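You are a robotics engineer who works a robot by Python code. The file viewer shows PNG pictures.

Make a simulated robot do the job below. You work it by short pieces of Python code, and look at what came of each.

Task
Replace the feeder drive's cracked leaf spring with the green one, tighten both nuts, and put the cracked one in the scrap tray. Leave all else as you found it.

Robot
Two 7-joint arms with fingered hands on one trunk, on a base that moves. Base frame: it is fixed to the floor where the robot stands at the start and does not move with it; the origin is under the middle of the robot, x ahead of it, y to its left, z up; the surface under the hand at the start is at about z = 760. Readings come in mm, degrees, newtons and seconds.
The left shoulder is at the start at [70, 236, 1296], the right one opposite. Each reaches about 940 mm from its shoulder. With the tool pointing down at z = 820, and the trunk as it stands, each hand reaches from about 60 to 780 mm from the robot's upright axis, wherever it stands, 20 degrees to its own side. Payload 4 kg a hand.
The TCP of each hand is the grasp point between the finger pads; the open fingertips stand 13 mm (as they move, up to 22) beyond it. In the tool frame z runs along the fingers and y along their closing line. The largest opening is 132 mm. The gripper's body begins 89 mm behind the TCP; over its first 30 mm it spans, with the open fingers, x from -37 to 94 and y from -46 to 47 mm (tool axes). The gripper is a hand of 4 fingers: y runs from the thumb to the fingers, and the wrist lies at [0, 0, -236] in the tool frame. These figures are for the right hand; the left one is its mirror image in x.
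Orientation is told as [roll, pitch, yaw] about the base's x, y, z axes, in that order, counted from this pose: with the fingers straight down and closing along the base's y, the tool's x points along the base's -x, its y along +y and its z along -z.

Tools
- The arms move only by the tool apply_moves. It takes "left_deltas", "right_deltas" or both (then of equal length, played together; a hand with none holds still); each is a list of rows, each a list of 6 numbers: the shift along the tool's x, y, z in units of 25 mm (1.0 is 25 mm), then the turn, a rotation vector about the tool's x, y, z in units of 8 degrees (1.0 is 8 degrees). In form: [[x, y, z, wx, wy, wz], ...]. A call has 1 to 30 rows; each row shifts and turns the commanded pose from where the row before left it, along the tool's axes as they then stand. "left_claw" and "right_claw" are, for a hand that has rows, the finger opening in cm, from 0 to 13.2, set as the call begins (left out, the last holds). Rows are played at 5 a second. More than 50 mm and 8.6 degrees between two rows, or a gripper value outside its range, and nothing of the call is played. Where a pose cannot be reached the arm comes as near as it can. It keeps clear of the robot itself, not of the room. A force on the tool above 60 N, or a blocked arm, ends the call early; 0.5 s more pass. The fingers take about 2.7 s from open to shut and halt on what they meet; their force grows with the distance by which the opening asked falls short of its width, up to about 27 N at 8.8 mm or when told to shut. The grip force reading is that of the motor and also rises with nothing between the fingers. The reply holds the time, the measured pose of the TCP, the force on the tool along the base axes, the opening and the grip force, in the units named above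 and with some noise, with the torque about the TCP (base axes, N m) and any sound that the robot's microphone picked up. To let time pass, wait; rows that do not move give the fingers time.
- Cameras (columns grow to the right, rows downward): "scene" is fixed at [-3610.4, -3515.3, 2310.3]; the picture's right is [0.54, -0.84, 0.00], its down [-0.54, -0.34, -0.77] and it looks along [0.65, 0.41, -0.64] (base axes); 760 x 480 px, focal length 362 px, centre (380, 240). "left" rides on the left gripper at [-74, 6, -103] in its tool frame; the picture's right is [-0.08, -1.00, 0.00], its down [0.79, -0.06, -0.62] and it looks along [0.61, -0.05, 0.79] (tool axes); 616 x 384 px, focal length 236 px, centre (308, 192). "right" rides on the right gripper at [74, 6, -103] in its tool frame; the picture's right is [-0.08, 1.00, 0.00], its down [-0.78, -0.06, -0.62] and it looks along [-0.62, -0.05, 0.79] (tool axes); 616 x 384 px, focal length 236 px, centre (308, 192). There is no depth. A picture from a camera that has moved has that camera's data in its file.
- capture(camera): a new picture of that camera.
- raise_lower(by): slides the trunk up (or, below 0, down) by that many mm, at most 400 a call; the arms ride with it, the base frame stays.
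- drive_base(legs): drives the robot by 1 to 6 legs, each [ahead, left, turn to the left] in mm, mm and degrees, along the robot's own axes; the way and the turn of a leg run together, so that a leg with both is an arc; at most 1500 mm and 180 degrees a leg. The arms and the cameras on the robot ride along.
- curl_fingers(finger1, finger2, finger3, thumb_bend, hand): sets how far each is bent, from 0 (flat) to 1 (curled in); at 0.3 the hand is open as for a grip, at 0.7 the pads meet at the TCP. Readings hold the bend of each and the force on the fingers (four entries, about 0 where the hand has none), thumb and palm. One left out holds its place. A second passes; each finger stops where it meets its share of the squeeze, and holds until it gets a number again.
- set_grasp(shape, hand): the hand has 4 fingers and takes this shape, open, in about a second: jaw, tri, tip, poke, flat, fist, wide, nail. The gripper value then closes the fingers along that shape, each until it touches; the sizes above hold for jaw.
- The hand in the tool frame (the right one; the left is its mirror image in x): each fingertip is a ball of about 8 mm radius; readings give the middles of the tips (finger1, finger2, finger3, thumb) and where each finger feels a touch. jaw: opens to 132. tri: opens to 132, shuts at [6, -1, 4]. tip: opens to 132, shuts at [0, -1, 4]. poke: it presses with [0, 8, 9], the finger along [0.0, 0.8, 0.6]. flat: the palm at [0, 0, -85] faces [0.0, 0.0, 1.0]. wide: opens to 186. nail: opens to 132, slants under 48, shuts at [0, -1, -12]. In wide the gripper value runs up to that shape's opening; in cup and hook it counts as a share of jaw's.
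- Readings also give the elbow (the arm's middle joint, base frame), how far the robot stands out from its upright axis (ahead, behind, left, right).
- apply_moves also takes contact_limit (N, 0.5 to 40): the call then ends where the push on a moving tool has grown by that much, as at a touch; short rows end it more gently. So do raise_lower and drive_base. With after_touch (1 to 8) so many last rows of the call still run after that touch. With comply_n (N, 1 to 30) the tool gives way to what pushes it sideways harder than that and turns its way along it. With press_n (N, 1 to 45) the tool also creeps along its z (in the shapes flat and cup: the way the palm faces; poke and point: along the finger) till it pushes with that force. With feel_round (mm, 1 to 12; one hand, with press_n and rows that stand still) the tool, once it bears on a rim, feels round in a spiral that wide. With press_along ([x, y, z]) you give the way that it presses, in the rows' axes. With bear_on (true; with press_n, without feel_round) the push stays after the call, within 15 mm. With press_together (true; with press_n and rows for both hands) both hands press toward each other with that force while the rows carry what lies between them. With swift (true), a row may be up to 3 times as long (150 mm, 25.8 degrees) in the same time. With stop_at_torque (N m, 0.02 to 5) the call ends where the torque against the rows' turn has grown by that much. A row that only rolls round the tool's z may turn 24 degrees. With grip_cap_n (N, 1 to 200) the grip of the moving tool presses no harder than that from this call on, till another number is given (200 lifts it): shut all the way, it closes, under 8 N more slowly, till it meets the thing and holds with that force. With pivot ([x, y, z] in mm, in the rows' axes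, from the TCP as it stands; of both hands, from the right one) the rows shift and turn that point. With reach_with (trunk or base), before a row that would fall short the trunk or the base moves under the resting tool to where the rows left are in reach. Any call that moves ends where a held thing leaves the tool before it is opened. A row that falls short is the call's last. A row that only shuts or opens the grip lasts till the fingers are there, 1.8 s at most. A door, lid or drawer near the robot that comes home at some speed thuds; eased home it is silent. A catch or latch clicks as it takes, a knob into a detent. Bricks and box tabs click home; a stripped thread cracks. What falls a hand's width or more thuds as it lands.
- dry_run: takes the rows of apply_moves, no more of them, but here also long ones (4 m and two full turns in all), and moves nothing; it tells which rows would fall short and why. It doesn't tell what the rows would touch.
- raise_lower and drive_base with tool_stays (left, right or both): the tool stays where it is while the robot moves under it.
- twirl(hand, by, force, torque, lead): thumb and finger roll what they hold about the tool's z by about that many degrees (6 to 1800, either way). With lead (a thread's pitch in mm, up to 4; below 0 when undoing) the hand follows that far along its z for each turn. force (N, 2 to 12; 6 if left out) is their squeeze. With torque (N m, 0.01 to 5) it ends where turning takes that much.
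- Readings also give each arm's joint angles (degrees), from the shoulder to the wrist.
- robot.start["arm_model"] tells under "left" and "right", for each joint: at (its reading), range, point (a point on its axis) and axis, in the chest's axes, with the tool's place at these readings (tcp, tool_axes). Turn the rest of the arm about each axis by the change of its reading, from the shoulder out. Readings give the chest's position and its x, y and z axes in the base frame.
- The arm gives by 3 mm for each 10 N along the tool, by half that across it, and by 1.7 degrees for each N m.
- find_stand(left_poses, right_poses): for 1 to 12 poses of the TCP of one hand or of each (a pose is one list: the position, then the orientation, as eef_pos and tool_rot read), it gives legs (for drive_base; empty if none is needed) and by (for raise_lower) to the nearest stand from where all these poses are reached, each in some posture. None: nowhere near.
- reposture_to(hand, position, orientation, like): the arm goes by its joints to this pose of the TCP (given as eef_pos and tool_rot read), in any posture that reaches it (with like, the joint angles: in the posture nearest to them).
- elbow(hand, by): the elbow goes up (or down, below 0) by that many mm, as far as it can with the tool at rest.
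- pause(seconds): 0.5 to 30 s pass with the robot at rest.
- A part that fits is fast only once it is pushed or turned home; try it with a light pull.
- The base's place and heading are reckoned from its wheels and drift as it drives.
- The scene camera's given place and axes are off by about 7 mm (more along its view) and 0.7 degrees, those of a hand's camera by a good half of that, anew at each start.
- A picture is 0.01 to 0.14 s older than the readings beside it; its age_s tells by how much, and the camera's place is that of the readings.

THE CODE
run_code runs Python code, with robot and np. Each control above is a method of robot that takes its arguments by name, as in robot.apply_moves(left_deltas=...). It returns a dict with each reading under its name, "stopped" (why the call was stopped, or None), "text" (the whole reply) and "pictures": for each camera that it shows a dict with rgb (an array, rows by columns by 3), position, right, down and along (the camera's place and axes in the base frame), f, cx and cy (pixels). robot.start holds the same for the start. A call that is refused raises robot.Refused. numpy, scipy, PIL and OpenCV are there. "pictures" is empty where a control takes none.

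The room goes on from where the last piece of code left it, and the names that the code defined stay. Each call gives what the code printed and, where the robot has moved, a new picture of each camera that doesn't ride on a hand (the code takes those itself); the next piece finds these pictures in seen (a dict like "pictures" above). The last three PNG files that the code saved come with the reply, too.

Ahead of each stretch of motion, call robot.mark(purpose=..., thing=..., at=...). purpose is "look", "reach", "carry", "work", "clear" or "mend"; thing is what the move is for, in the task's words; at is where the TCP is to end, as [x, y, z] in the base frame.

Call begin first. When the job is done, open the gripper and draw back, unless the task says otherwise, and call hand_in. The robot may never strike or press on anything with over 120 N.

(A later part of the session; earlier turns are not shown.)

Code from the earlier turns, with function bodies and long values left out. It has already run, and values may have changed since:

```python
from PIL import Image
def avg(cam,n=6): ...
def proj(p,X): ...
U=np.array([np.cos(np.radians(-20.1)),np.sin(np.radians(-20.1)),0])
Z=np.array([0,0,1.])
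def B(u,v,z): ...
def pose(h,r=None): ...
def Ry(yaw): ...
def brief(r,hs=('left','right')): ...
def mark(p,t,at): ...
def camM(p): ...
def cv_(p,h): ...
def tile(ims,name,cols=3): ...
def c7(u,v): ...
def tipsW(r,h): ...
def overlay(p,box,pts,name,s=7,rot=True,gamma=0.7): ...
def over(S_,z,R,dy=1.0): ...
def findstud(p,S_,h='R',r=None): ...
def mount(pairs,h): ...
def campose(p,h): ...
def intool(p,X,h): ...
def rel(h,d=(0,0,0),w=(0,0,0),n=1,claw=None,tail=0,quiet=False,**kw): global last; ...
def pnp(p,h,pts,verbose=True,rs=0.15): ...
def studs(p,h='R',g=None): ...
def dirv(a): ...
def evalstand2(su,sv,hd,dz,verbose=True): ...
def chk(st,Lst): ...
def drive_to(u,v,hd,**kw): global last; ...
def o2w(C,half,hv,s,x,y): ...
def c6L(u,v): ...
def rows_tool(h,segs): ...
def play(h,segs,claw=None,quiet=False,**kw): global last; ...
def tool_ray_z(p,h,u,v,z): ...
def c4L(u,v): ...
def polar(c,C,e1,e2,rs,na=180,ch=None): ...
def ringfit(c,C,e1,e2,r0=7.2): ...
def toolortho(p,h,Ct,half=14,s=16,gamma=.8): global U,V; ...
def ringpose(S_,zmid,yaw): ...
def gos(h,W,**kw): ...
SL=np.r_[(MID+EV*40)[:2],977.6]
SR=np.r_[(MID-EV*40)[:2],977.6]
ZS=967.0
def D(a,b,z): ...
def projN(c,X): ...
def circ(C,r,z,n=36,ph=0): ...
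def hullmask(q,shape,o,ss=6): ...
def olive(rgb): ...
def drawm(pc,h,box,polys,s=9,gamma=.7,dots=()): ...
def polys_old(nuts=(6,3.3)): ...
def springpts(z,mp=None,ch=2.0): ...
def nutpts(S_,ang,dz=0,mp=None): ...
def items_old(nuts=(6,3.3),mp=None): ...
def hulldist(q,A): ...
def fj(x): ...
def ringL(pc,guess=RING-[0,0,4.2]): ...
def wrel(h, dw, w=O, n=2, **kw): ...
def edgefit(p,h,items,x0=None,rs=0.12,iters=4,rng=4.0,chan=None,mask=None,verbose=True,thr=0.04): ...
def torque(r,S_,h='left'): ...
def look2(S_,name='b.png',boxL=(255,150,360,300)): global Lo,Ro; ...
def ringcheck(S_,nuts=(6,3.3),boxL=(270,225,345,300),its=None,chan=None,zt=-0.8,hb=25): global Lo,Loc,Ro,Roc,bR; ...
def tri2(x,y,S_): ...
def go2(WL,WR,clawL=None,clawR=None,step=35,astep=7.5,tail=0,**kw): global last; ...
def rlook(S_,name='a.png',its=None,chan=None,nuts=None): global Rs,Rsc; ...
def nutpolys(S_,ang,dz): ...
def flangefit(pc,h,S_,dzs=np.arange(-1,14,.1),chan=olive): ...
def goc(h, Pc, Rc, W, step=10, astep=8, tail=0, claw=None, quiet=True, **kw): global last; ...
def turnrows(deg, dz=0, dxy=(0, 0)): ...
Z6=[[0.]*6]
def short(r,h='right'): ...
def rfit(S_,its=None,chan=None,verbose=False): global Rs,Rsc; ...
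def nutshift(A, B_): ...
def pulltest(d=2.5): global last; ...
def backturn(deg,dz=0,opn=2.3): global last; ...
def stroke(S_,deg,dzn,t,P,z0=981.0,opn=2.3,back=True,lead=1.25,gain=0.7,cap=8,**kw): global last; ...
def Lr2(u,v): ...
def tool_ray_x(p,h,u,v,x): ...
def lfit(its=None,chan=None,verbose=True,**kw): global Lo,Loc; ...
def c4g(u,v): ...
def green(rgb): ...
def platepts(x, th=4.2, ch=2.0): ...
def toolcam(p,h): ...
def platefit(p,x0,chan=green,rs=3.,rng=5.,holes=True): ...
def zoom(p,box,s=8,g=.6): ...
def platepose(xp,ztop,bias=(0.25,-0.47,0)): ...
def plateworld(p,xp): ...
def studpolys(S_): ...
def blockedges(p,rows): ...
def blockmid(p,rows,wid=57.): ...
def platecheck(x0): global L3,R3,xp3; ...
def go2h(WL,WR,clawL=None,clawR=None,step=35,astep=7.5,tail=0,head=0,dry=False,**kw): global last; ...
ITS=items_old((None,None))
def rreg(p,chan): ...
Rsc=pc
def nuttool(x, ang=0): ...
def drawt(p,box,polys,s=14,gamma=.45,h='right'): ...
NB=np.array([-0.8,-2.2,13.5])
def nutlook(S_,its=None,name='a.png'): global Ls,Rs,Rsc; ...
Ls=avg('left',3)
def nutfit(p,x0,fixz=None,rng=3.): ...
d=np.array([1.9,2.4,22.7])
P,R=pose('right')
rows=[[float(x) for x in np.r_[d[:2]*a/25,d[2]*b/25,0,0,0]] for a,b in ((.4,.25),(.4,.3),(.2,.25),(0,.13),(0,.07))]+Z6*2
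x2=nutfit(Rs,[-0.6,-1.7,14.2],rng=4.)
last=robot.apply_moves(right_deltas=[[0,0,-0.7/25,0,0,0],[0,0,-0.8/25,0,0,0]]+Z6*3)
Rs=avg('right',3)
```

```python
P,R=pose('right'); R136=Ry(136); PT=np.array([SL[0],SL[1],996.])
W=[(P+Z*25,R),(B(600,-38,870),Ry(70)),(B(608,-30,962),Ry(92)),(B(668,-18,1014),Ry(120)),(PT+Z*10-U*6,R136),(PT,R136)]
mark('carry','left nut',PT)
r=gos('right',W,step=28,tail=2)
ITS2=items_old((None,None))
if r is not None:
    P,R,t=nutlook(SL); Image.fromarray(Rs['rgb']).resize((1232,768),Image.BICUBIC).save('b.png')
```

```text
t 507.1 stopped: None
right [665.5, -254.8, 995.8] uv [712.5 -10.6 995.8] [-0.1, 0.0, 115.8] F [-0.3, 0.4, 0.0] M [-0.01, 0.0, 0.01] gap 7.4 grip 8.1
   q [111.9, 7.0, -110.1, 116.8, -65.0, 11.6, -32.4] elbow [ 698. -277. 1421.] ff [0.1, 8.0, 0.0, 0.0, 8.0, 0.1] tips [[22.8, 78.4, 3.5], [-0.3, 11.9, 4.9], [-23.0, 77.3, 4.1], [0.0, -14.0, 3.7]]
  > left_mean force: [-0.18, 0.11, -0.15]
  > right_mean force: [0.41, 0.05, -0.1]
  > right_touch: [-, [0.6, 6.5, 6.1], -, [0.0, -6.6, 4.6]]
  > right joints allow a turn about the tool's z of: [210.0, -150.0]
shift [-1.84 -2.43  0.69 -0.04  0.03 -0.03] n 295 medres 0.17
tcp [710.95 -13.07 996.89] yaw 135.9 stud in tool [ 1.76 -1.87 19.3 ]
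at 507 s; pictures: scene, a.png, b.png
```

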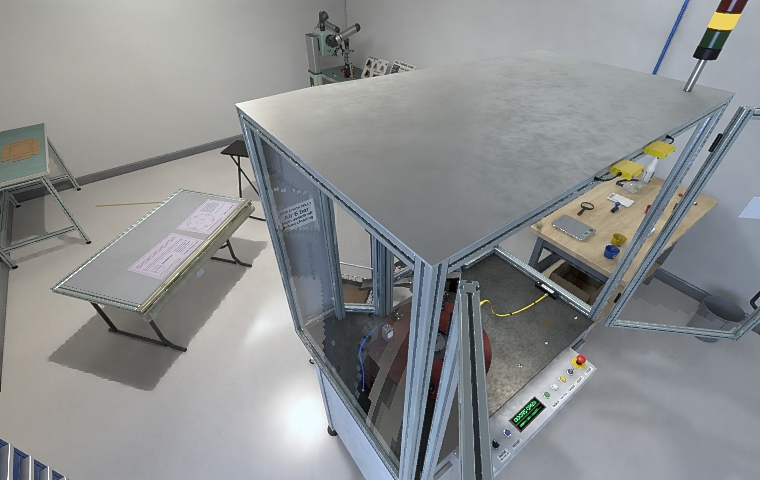

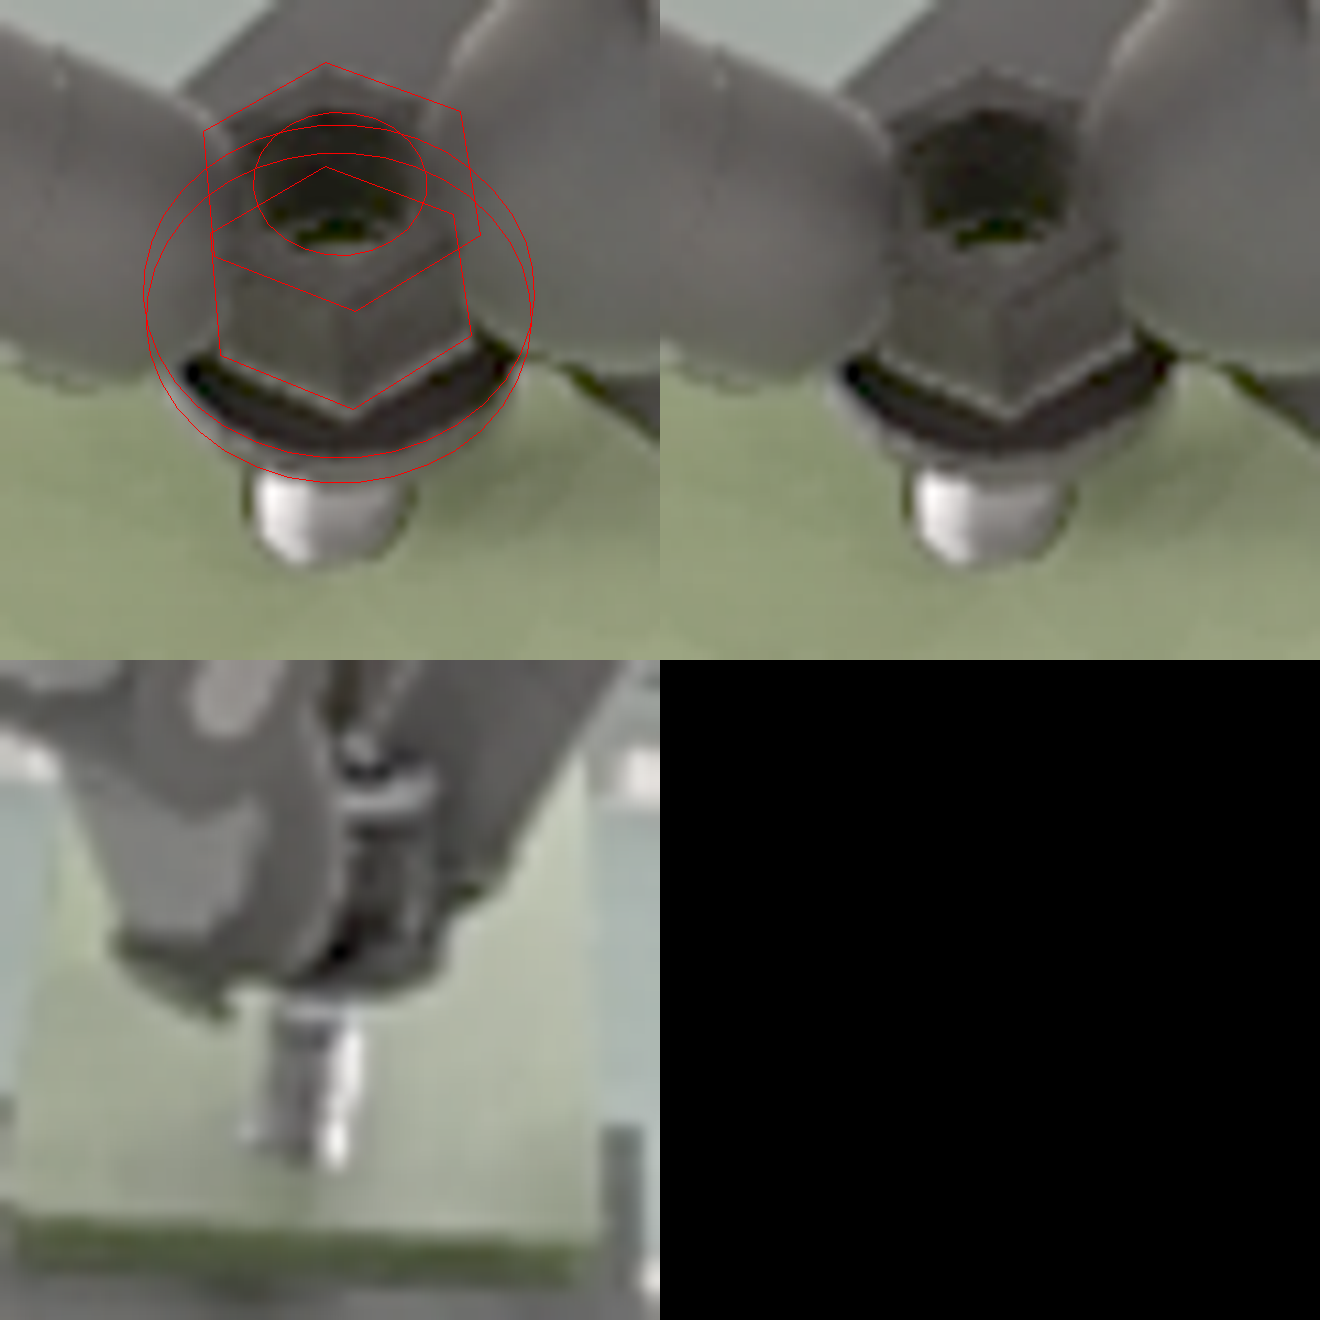

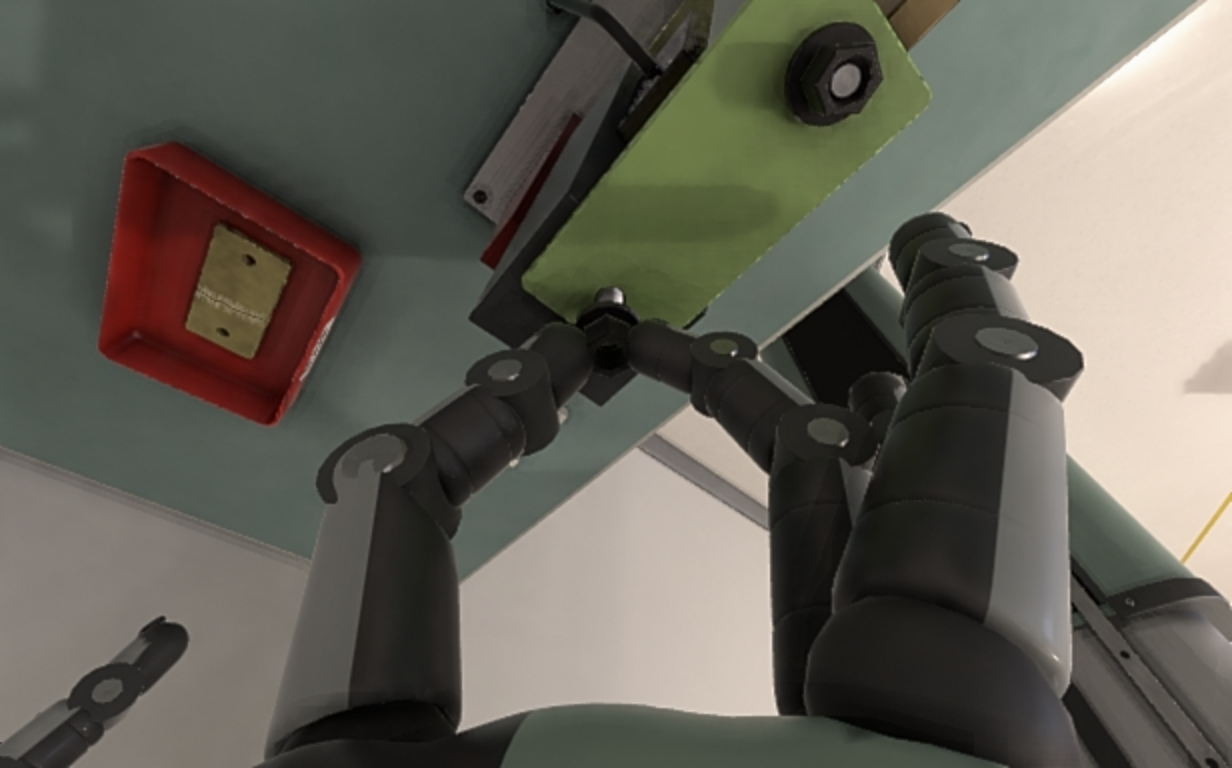

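```python
NB=np.array([-0.6,-2.1,13.7])
d=np.array([t[0]-NB[0],t[1]-NB[1],t[2]-NB[2]-2.0])
mark('carry','left nut',P+R@d)
last=robot.apply_moves(right_deltas=[[float(x) for x in np.r_[d*f/25,0,0,0]] for f in (.55,.45)]+Z6*2); short(last)
P,R,t=nutlook(SL)
pl=[springpts(ZS),circ(SL,4,967)]+nutpolys(SR,0,0)
tile([drawm(Rsc,'right',(275,125,335,185),pl,11,gamma=.5),drawm(Rsc,'right',(380,0,460,80),pl,9,gamma=.5)],'b.png',2)
```

```text
t 507.9 None uv [712.2 -12.8 992.1] yaw 135.9 F [0.0, -0.3, -1.1] Mz 0.01 gap 7.4 ff 8.0 7.9 j7 -32.8 [None, [-0.6, 6.7, 6.3], None, [0.1, -7.2, 5.6]]
shift [-2.38 -2.4  -0.46 -0.06  0.04 -0.06] n 300 medres 0.16
tcp [712.22 -15.53 993.5 ] yaw 135.9 stud in tool [-0.83 -2.74 15.91]
at 508 s; pictures: scene, a.png, b.png
```

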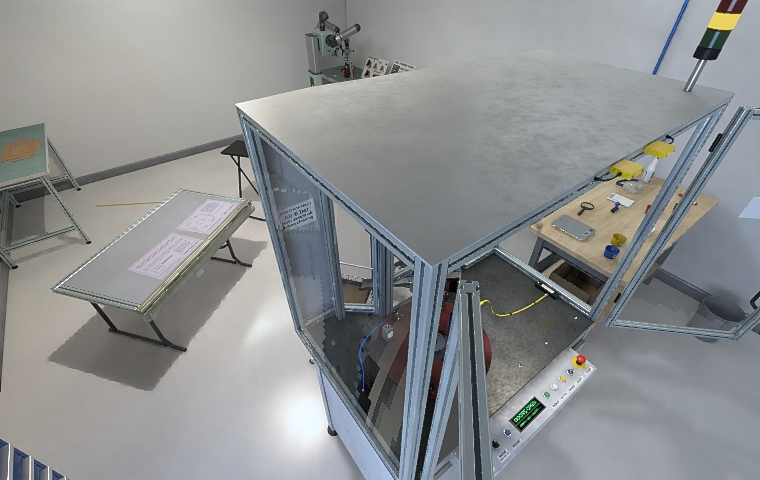

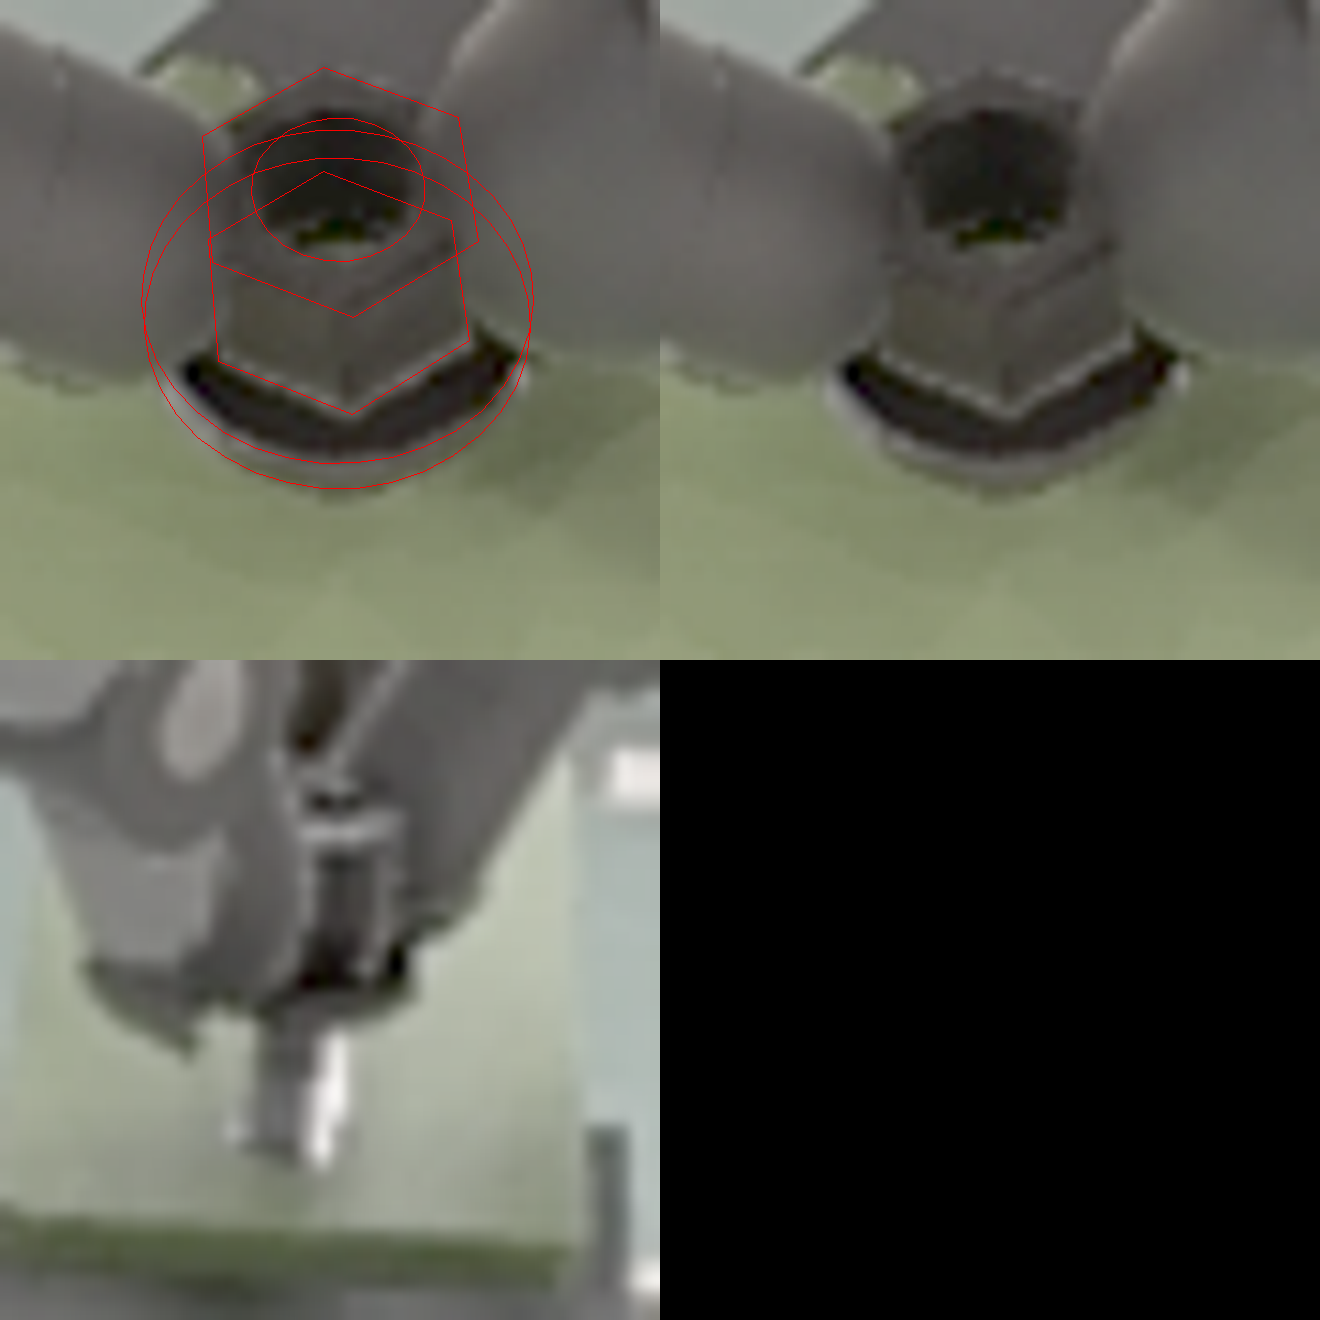

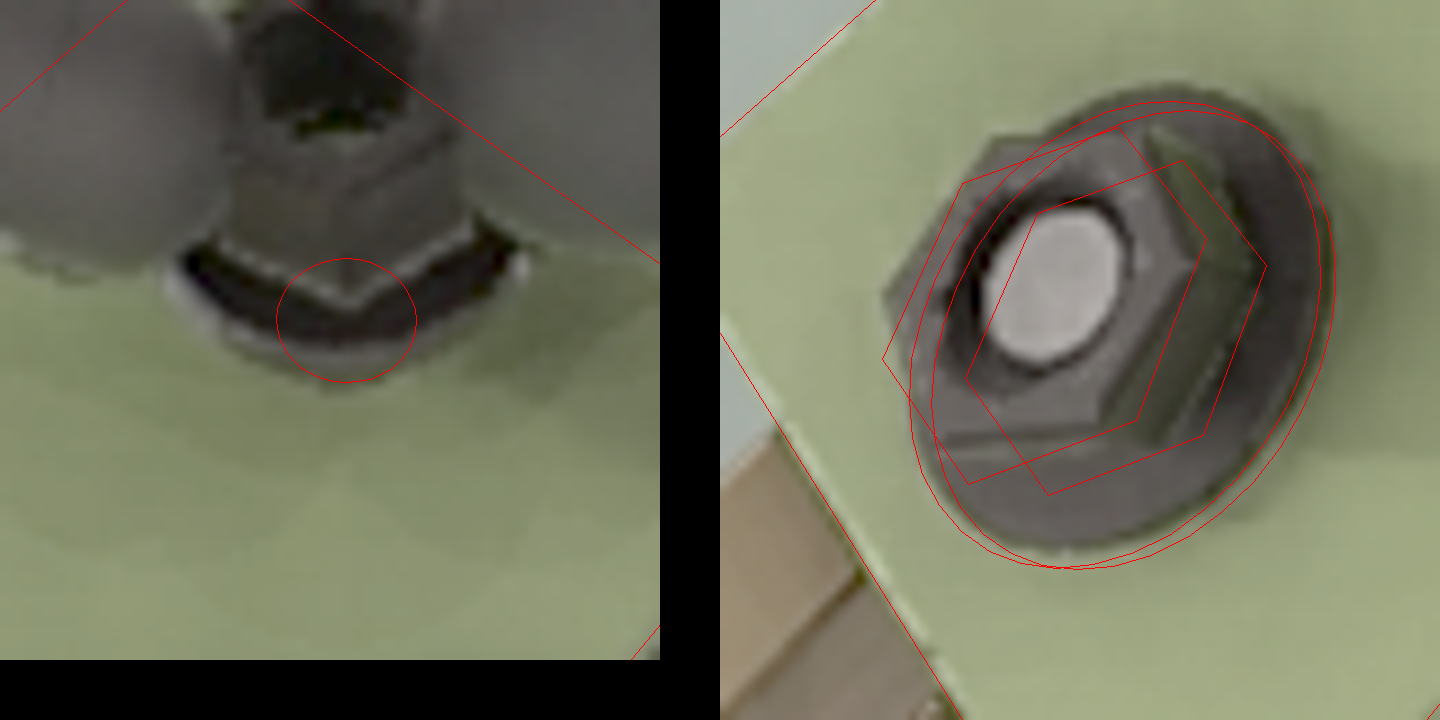

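```python
mark('carry','left nut',P-Z*7)
rows=[[-0.4/25,-0.5/25,1/25,0,0,0],[0,0,1/25,0,0,0]]+[[0,0,0.8/25,0,0,0]]*7+Z6*2
last=robot.apply_moves(right_deltas=rows,contact_limit=3); short(last); print([l for l in last['text'].split('\n') if 'sound' in l or 'mean' in l])
P,R,t=nutlook(SL); print(flangefit(Rsc,'right',SL,chan=green))
```

```text
t 510.6 stopped in row 11 (right hand): the force on the tool changed by as much as was asked; the commanded pose now lies on the row's line, as far along as the tool got uv [713.6 -12.2 986. ] yaw 135.9 F [1.0, 1.6, -0.8] Mz 0.01 gap 7.0 ff 8.3 8.4 j7 -32.9 [None, [1.0, 6.4, 6.8], None, [-0.1, -6.6, 3.3]]
['left_mean force: [-0.21, 0.44, 0.45]', 'right_mean force: [-1.37, 1.57, 1.32]']
shift [-1.89 -2.62 -0.06 -0.04  0.03  0.02] n 311 medres 0.16
tcp [712.51 -15.43 987.31] yaw 135.8 stud in tool [-0.98 -2.49  9.7 ]
(np.float64(7.499999999999998), np.float64(0.1649136188971218))
at 511 s; pictures: scene, a.png
```

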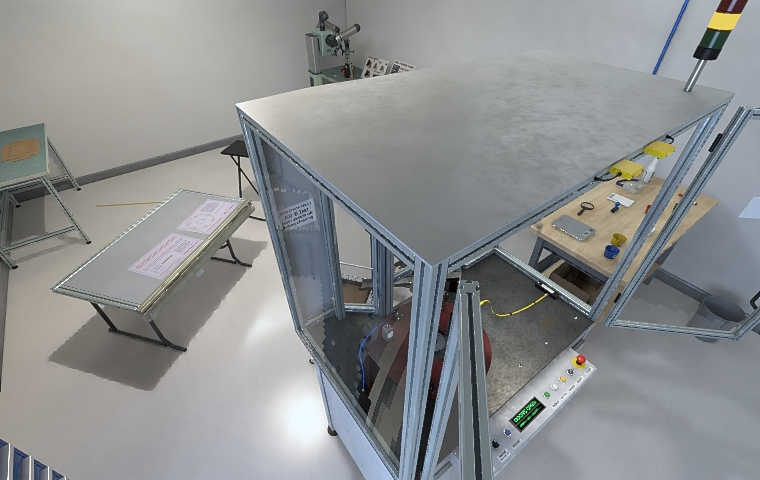

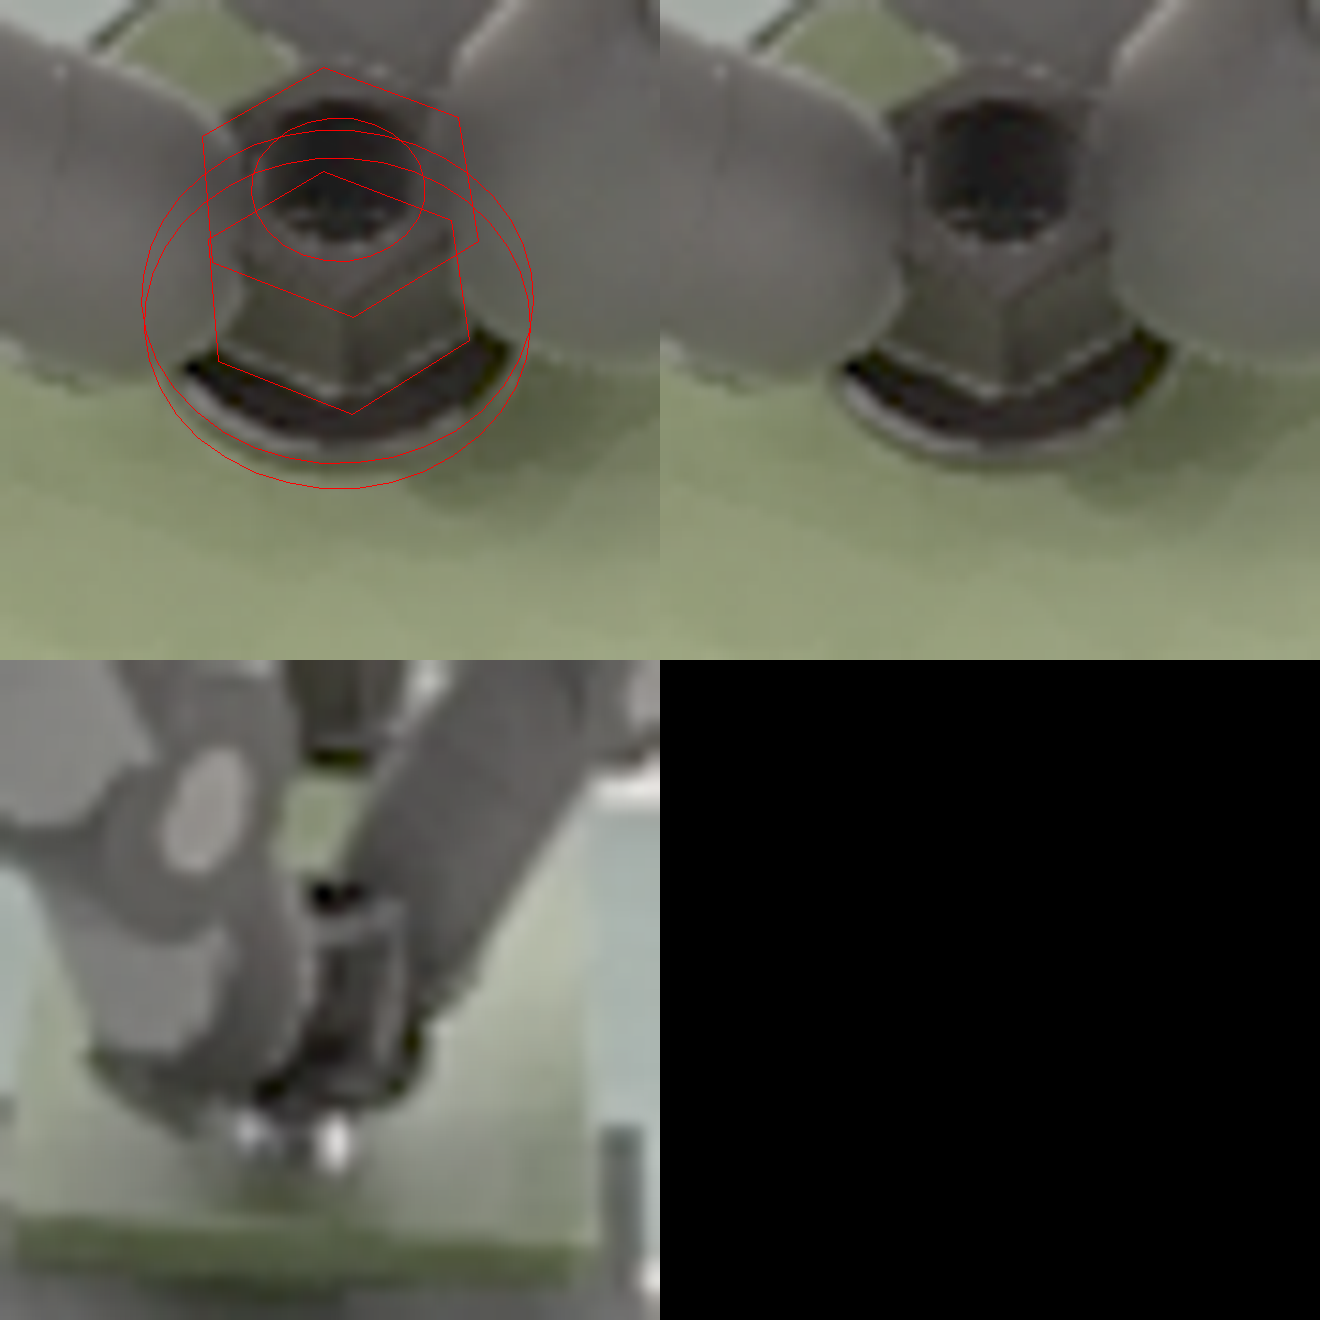

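```python
mark('work','left nut',[SL[0],SL[1],984])
rows=[[-0.7/25,-0.7/25,0.4/25,0,0,0]]+turnrows(180,0.9)+Z6*2
last=robot.apply_moves(right_deltas=rows); short(last); print([l for l in last['text'].split('\n') if 'sound' in l or 'mean' in l])
P,R,t=nutlook(SL); print(flangefit(Rsc,'right',SL,chan=green))
```

```text
t 513.1 None uv [713.9 -11.4 986.2] yaw -44.2 F [0.7, 1.3, 2.2] Mz 0.02 gap 7.5 ff 10.7 7.8 j7 145.5 [None, [0.0, 8.2, 7.7], None, [0.1, -7.0, 3.3]]
['left_mean force: [0.26, -0.11, 0.37]', 'right_mean force: [0.76, 0.63, 1.78]']
shift [ 0.91  0.28 -0.06 -0.   -0.01 -0.02] n 200 medres 0.14
tcp [714.21 -10.98 986.33] yaw -44.3 stud in tool [-0.92 -1.9   8.73]
(np.float64(5.999999999999998), np.float64(0.15106010415541804))
at 513 s; pictures: scene, a.png
```

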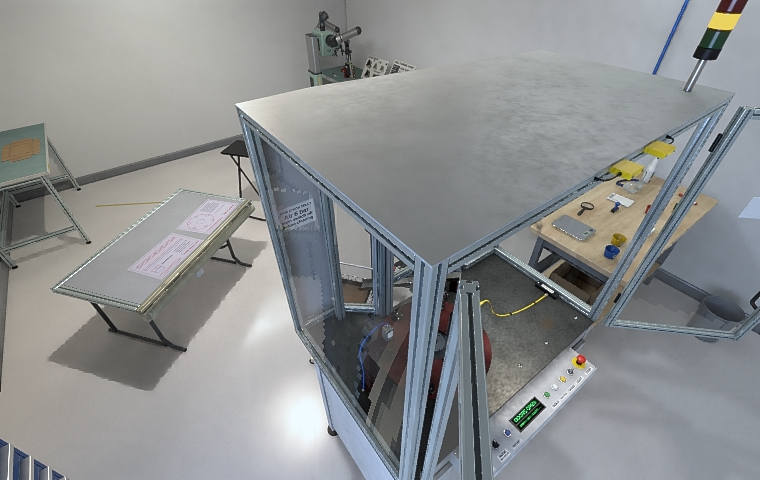

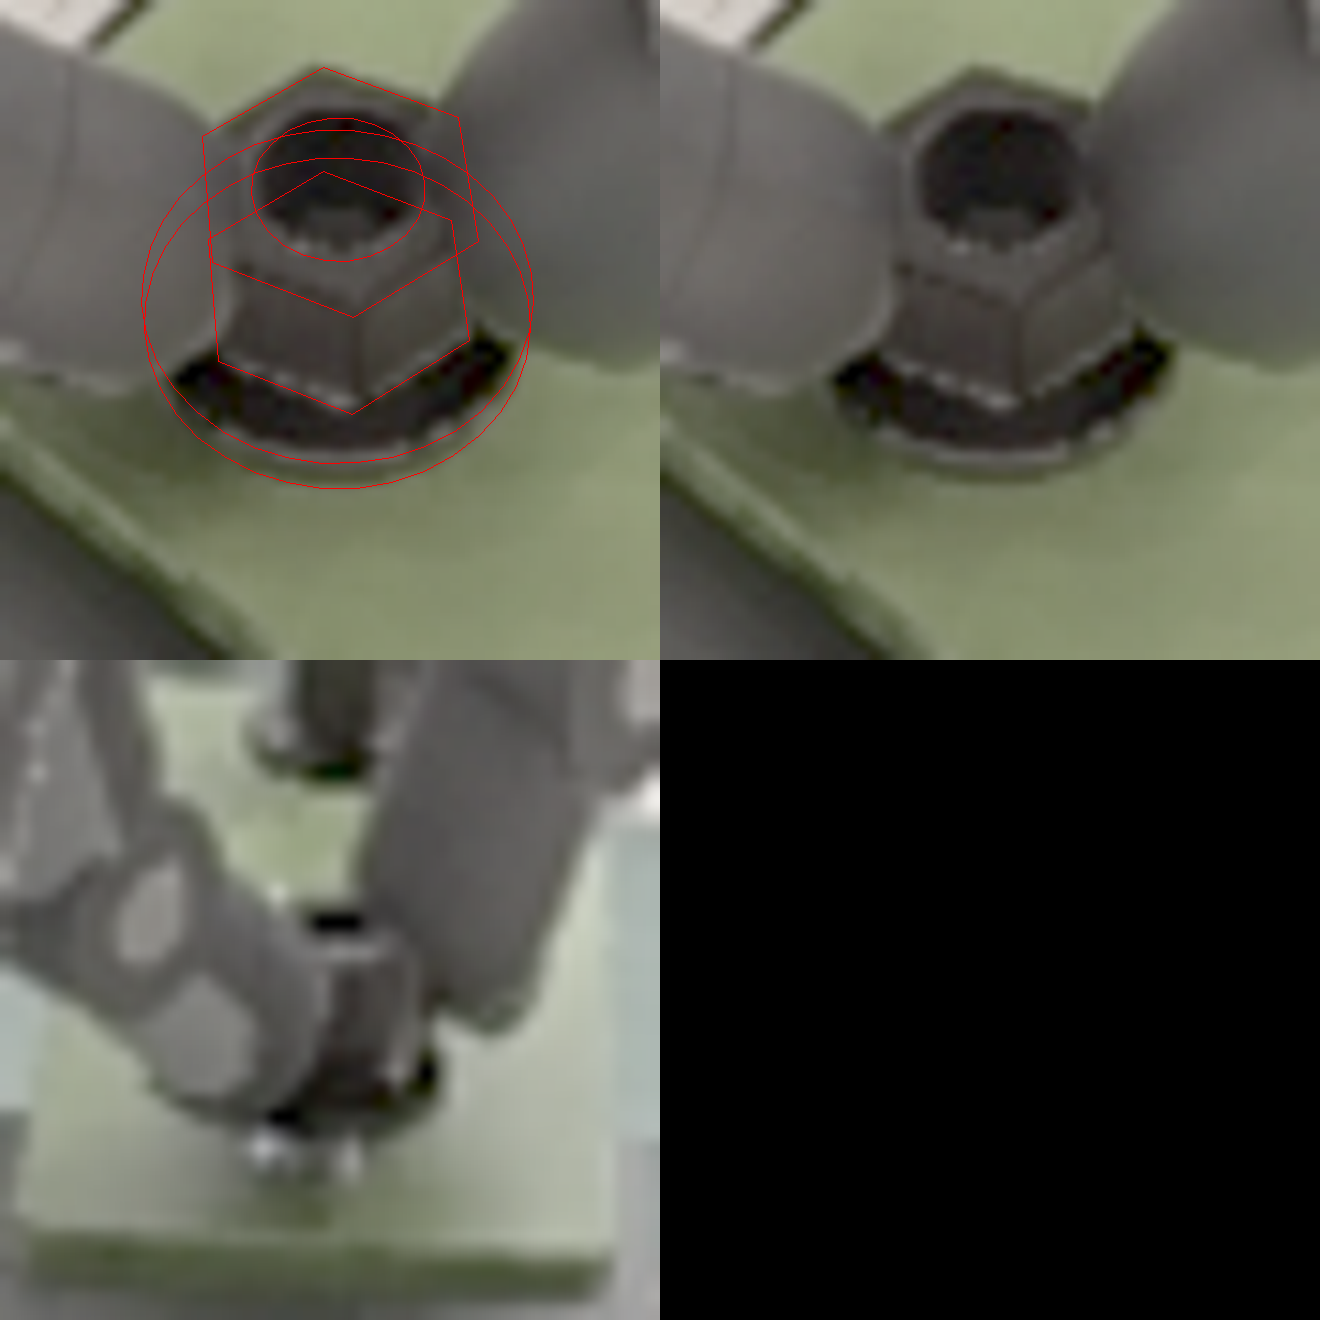

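```python
backturn(-180)
dzn=6.1; ims=[]
for k in range(5):
    P,R,t=rfit(SL,ITS,green); f=flangefit(Rsc,'right',SL,chan=green)
    print(k,'pred',round(dzn,2),'flange',round(f[0],1),round(f[1],2),'t',t.round(1),'z',P[2].round(1))
    ims.append(zoom(Rs,(275,135,335,195),7,.45).rotate(180))
    if abs(f[0]-0.7-dzn)>1.0: print('height off'); break
    ok=stroke(SL,180,dzn,t+[-0.4,-0.1,0],P,gain=0.6); dzn-=0.625
    if not ok: break
P,R,t=rfit(SL,ITS,green); f=flangefit(Rsc,'right',SL,chan=green); print('pred',round(dzn,2),'flange',f,'t',t.round(1),'z',P[2].round(1))
ims.append(zoom(Rs,(275,135,335,195),7,.45).rotate(180)); tile(ims,'a.png',3)
```

```text
0 pred 6.1 flange 9.9 0.11 t [1.  0.  8.4] z 986.0
height off
pred 6.1 flange (np.float64(9.999999999999998), np.float64(0.11633192089773199)) t [ 0.7 -0.4  8.3] z 985.9
at 517 s; pictures: scene, a.png
```

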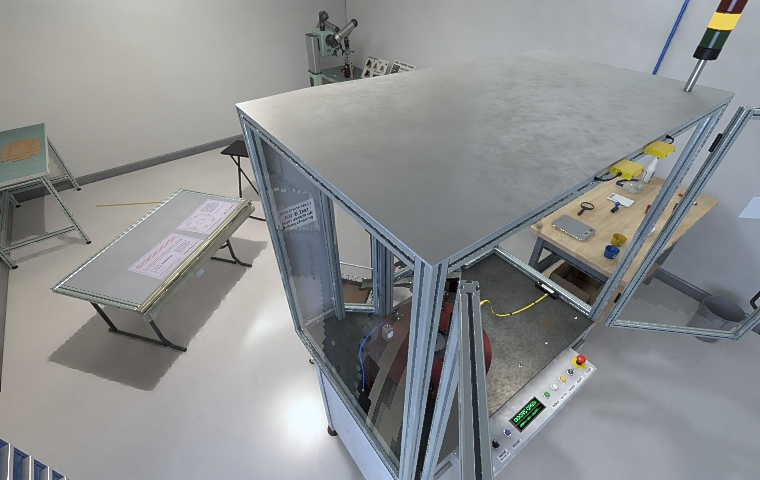

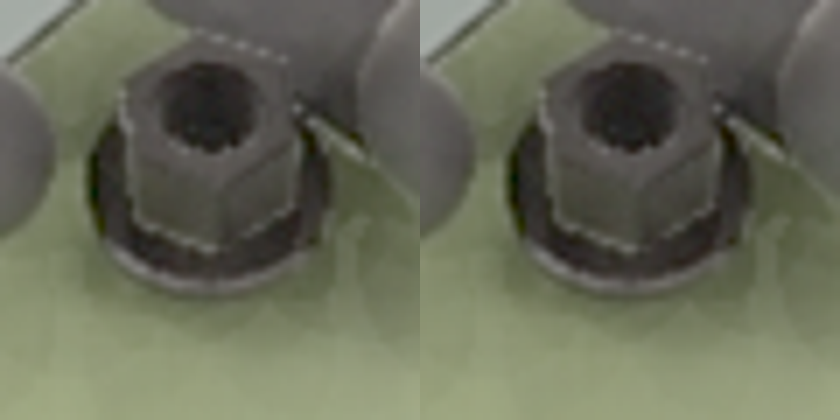

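```python
Ls2=avg('left',3); a=proj(cv_(Ls,'L'),SL).astype(int); bx=(a[0]-22,a[1]-20,a[0]+22,a[1]+24)
tile([drawm(Rsc,'right',(275,135,335,195),nutpolys(SL,14,6.8),11,gamma=.45),drawm(Rsc,'right',(275,135,335,195),nutpolys(SL,14,9.9),11,gamma=.45),zoom(Ls,bx,15,.5).rotate(180),zoom(Ls2,bx,15,.5).rotate(180)],'a.png',2)
print(flangefit(Rsc,'right',SL,dzs=np.arange(4,8.5,.1),chan=green)); print(nutfit(Rs,[0.5,0,12.5]))
```

```text
(np.float64(8.399999999999984), np.float64(0.10524966930641913))
code127:11: RuntimeWarning: invalid value encountered in divide
  w=np.clip(gr-.5*gr[m],0,None)*(np.abs(s-s[m])<1.6); S.append((i,j,a+nr*(w*s).sum()/w.sum(),nr))
Traceback (most recent call last):
  File "code136", line 3, in <module>
    print(flangefit(Rsc,'right',SL,dzs=np.arange(4,8.5,.1),chan=green)); print(nutfit(Rs,[0.5,0,12.5]))
                                                                               ~~~~~~^^^^^^^^^^^^^^^^^
  File "code127", line 16, in nutfit
    x=least_squares(f,x).x; rng=2.
      ~~~~~~~~~~~~~^^^^^
ValueError: Residuals are not finite in the initial point.
at 517 s; pictures: a.png
```

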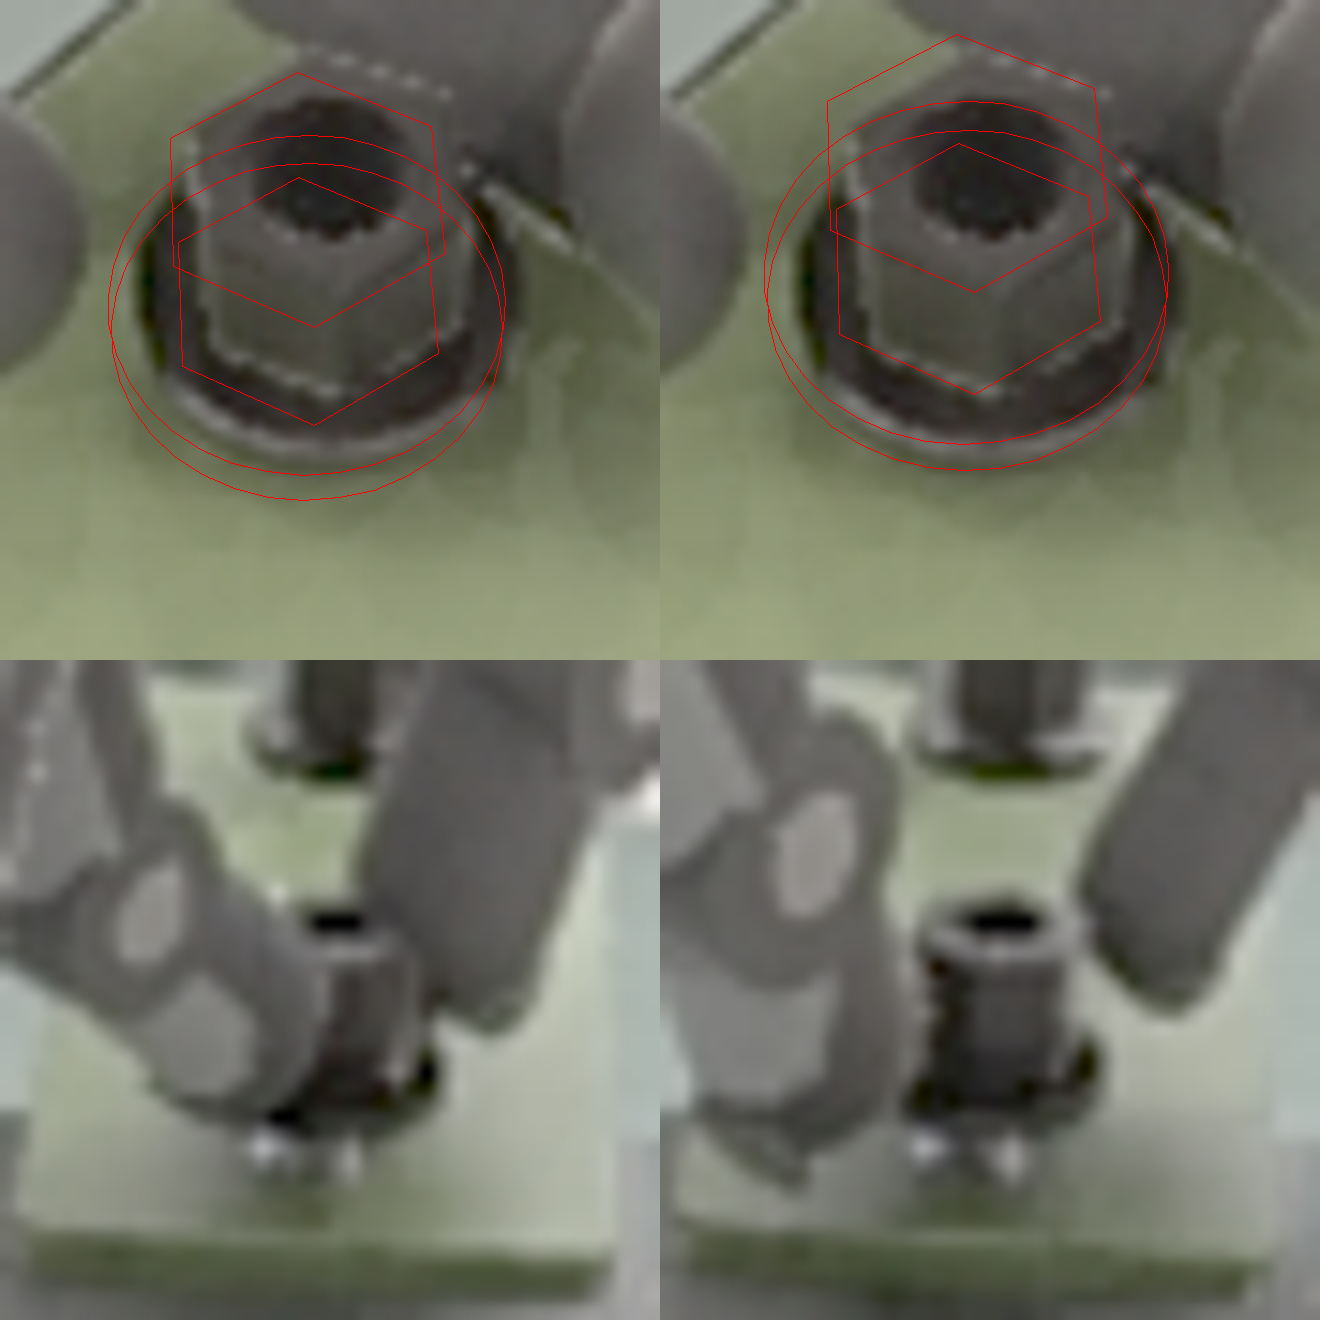

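```python
def rfit2(S_):
    global Rs,Rsc
    Rs=avg('right',3); P,R=campose(Rs,'right'); x0=np.r_[R@[0.7,2.2,0]+[-0.3,-0.6,0],0,0,0]
    Rsc,S=edgefit(Rs,'right',ITS,x0=x0,chan=green,rs=.1,rng=6.,verbose=False)
    P,R=campose(Rsc,'right'); return P,R,R.T@(S_-P),len(S)
dzn=6.1; ims=[]
for k in range(5):
    P,R,t,n=rfit2(SL); f=flangefit(Rsc,'right',SL,chan=green)
    print(k,'pred',round(dzn,2),'flange',round(f[0],1),round(f[1],2),'t',t.round(1),'z',P[2].round(1),n)
    ims.append(drawm(Rsc,'right',(275,135,335,195),nutpolys(SL,14,dzn)[:1],7,gamma=.45))
    if abs(f[0]-0.7-dzn)>1.0 or n<200: print('height off'); break
    ok=stroke(SL,180,dzn,t+[-0.4,-0.1,0],P,gain=0.6); dzn-=0.625
    if not ok: break
P,R,t,n=rfit2(SL); f=flangefit(Rsc,'right',SL,chan=green); print('pred',round(dzn,2),'flange',f,'t',t.round(1),'z',P[2].round(1),n)
ims.append(zoom(Rs,(275,135,335,195),7,.45).rotate(180)); tile(ims,'a.png',3)
```

```text
0 pred 6.1 flange 6.9 0.14 t [-0.8 -1.9  8.3] z 985.9 327
t 520.1 None uv [713.9 -11.4 984.5] yaw -44.4 F [1.1, 1.8, 1.5] Mz 0.05 gap 8.8 ff 8.2 6.0 j7 145.5 [None, [-0.2, 7.0, 5.9], None, [1.7, -6.9, 3.3]]
1 pred 5.47 flange 6.3 0.14 t [-0.8 -2.8  9. ] z 986.6 318
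t 526.9 None uv [713.9 -10.4 984.8] yaw -44.2 F [1.7, -0.4, 0.1] Mz 0.0 gap 9.3 ff 7.7 6.3 j7 145.4 [None, [-0.5, 5.5, 6.0], None, [1.2, -8.3, 2.5]]
2 pred 4.85 flange 5.7 0.14 t [-0.9 -1.1  7.2] z 984.8 335
t 533.7 None uv [715.  -11.4 985.8] yaw -44.2 F [-0.5, -2.1, -0.1] Mz 0.01 gap 10.1 ff 6.0 7.5 j7 145.2 [None, [-1.1, 5.9, 6.2], None, [2.1, -8.1, 2.7]]
3 pred 4.22 flange 4.8 0.19 t [-0.8 -0.9  8.5] z 986.1 336
t 540.2 None uv [713.9 -10.5 983.7] yaw -44.1 F [-1.2, -1.4, -0.4] Mz 0.04 gap 10.0 ff 6.0 8.0 j7 145.2 [None, [-0.7, 6.4, 5.1], None, [0.5, -7.2, 2.8]]
4 pred 3.6 flange 4.3 0.19 t [ 0.  -0.6  7.3] z 984.9 333
t 546.8 None uv [713.7 -12.  981.5] yaw -44.3 F [-1.8, -3.2, -0.5] Mz 0.01 gap 9.6 ff 5.8 8.1 j7 145.4 [None, [-1.2, 7.2, 5.2], None, [0.7, -7.7, 4.3]]
pred 2.97 flange (np.float64(3.999999999999999), np.float64(0.1578153738907567)) t [-1.8 -0.   6.2] z 983.8 335
at 550 s; pictures: scene, a.png
```

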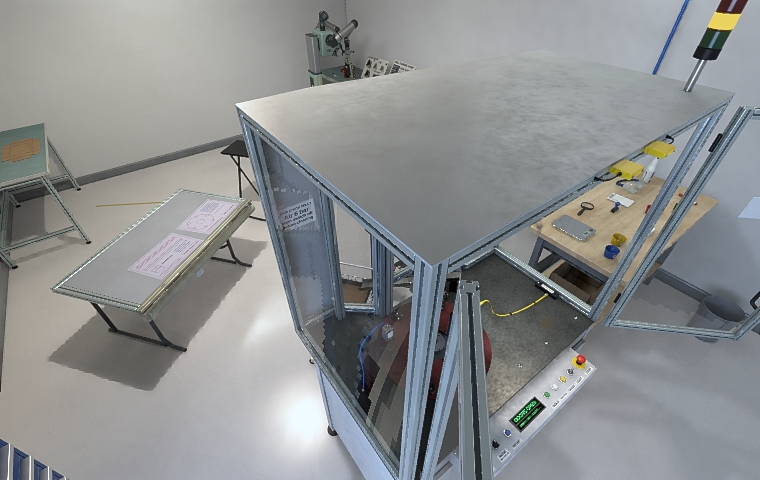

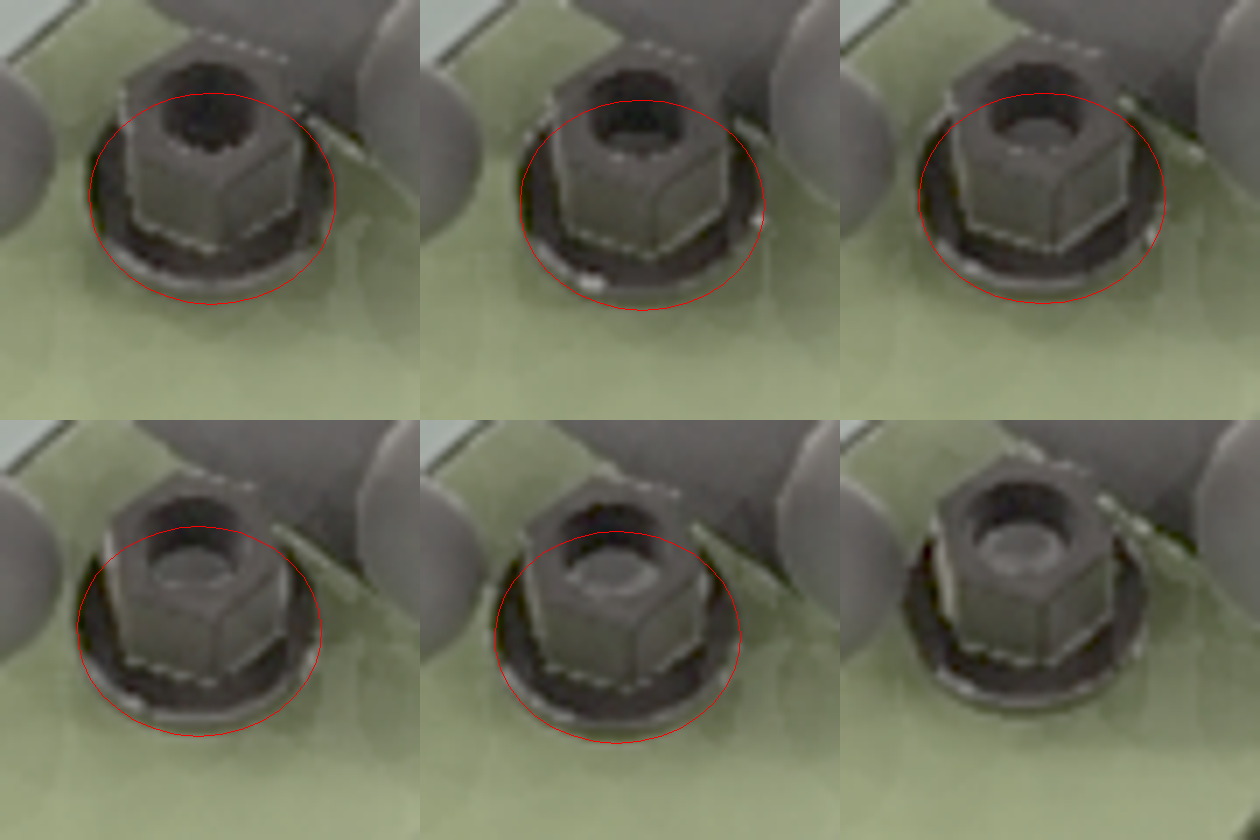

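```python
dzn=3.05; ims=[]
for k in range(4):
    ok=stroke(SL,180,max(dzn,0.7),t+[-0.4,-0.1,0],P,gain=0.6); dzn-=0.625
    P,R,t,n=rfit2(SL); f=flangefit(Rsc,'right',SL,chan=green)
    print(k,'pred',round(dzn,2),'flange',round(f[0],1),round(f[1],2),'t',t.round(1),'z',P[2].round(1),n)
    ims.append(drawm(Rsc,'right',(275,135,335,195),nutpolys(SL,14,dzn)[:1],7,gamma=.45))
    if not ok or abs(f[0]-0.7-dzn)>1.0 or n<200: break
tile(ims,'a.png',2)
```

```text
t 553.0 None uv [712.3 -10.9 983.1] yaw -44.1 F [1.6, -1.5, 0.6] Mz 0.01 gap 11.1 ff 6.9 5.7 j7 145.3 [None, [-0.5, 7.1, 5.7], None, [-0.2, -6.1, 2.8]]
0 pred 2.42 flange 3.2 0.19 t [ 0.6 -1.7  5.3] z 982.9 336
t 559.6 None uv [713.4 -11.8 981.2] yaw -44.2 F [0.8, -1.4, -0.6] Mz 0.01 gap 10.0 ff 8.1 6.6 j7 145.6 [None, [0.8, 7.2, 6.2], None, [1.2, -6.9, 3.0]]
1 pred 1.8 flange 2.4 0.18 t [-0.2 -1.9  4.9] z 982.5 333
t 566.1 None uv [713.9 -11.  981.6] yaw -44.2 F [2.4, -1.4, -0.8] Mz 0.03 gap 9.9 ff 7.9 6.5 j7 145.6 [None, [-0.9, 7.2, 6.5], None, [1.1, -7.1, 2.5]]
2 pred 1.17 flange 2.0 0.18 t [-0.2 -2.2  3.5] z 981.1 334
t 572.9 None uv [714.4 -11.6 980.5] yaw -44.3 F [0.2, -3.1, 0.2] Mz 0.03 gap 9.3 ff 8.6 8.0 j7 145.7 [None, [-0.7, 6.7, 8.3], None, [1.4, -6.8, 3.4]]
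3 pred 0.55 flange 1.8 0.22 t [ 0.4 -2.2  4.5] z 982.1 337
at 576 s; pictures: scene, a.png
```

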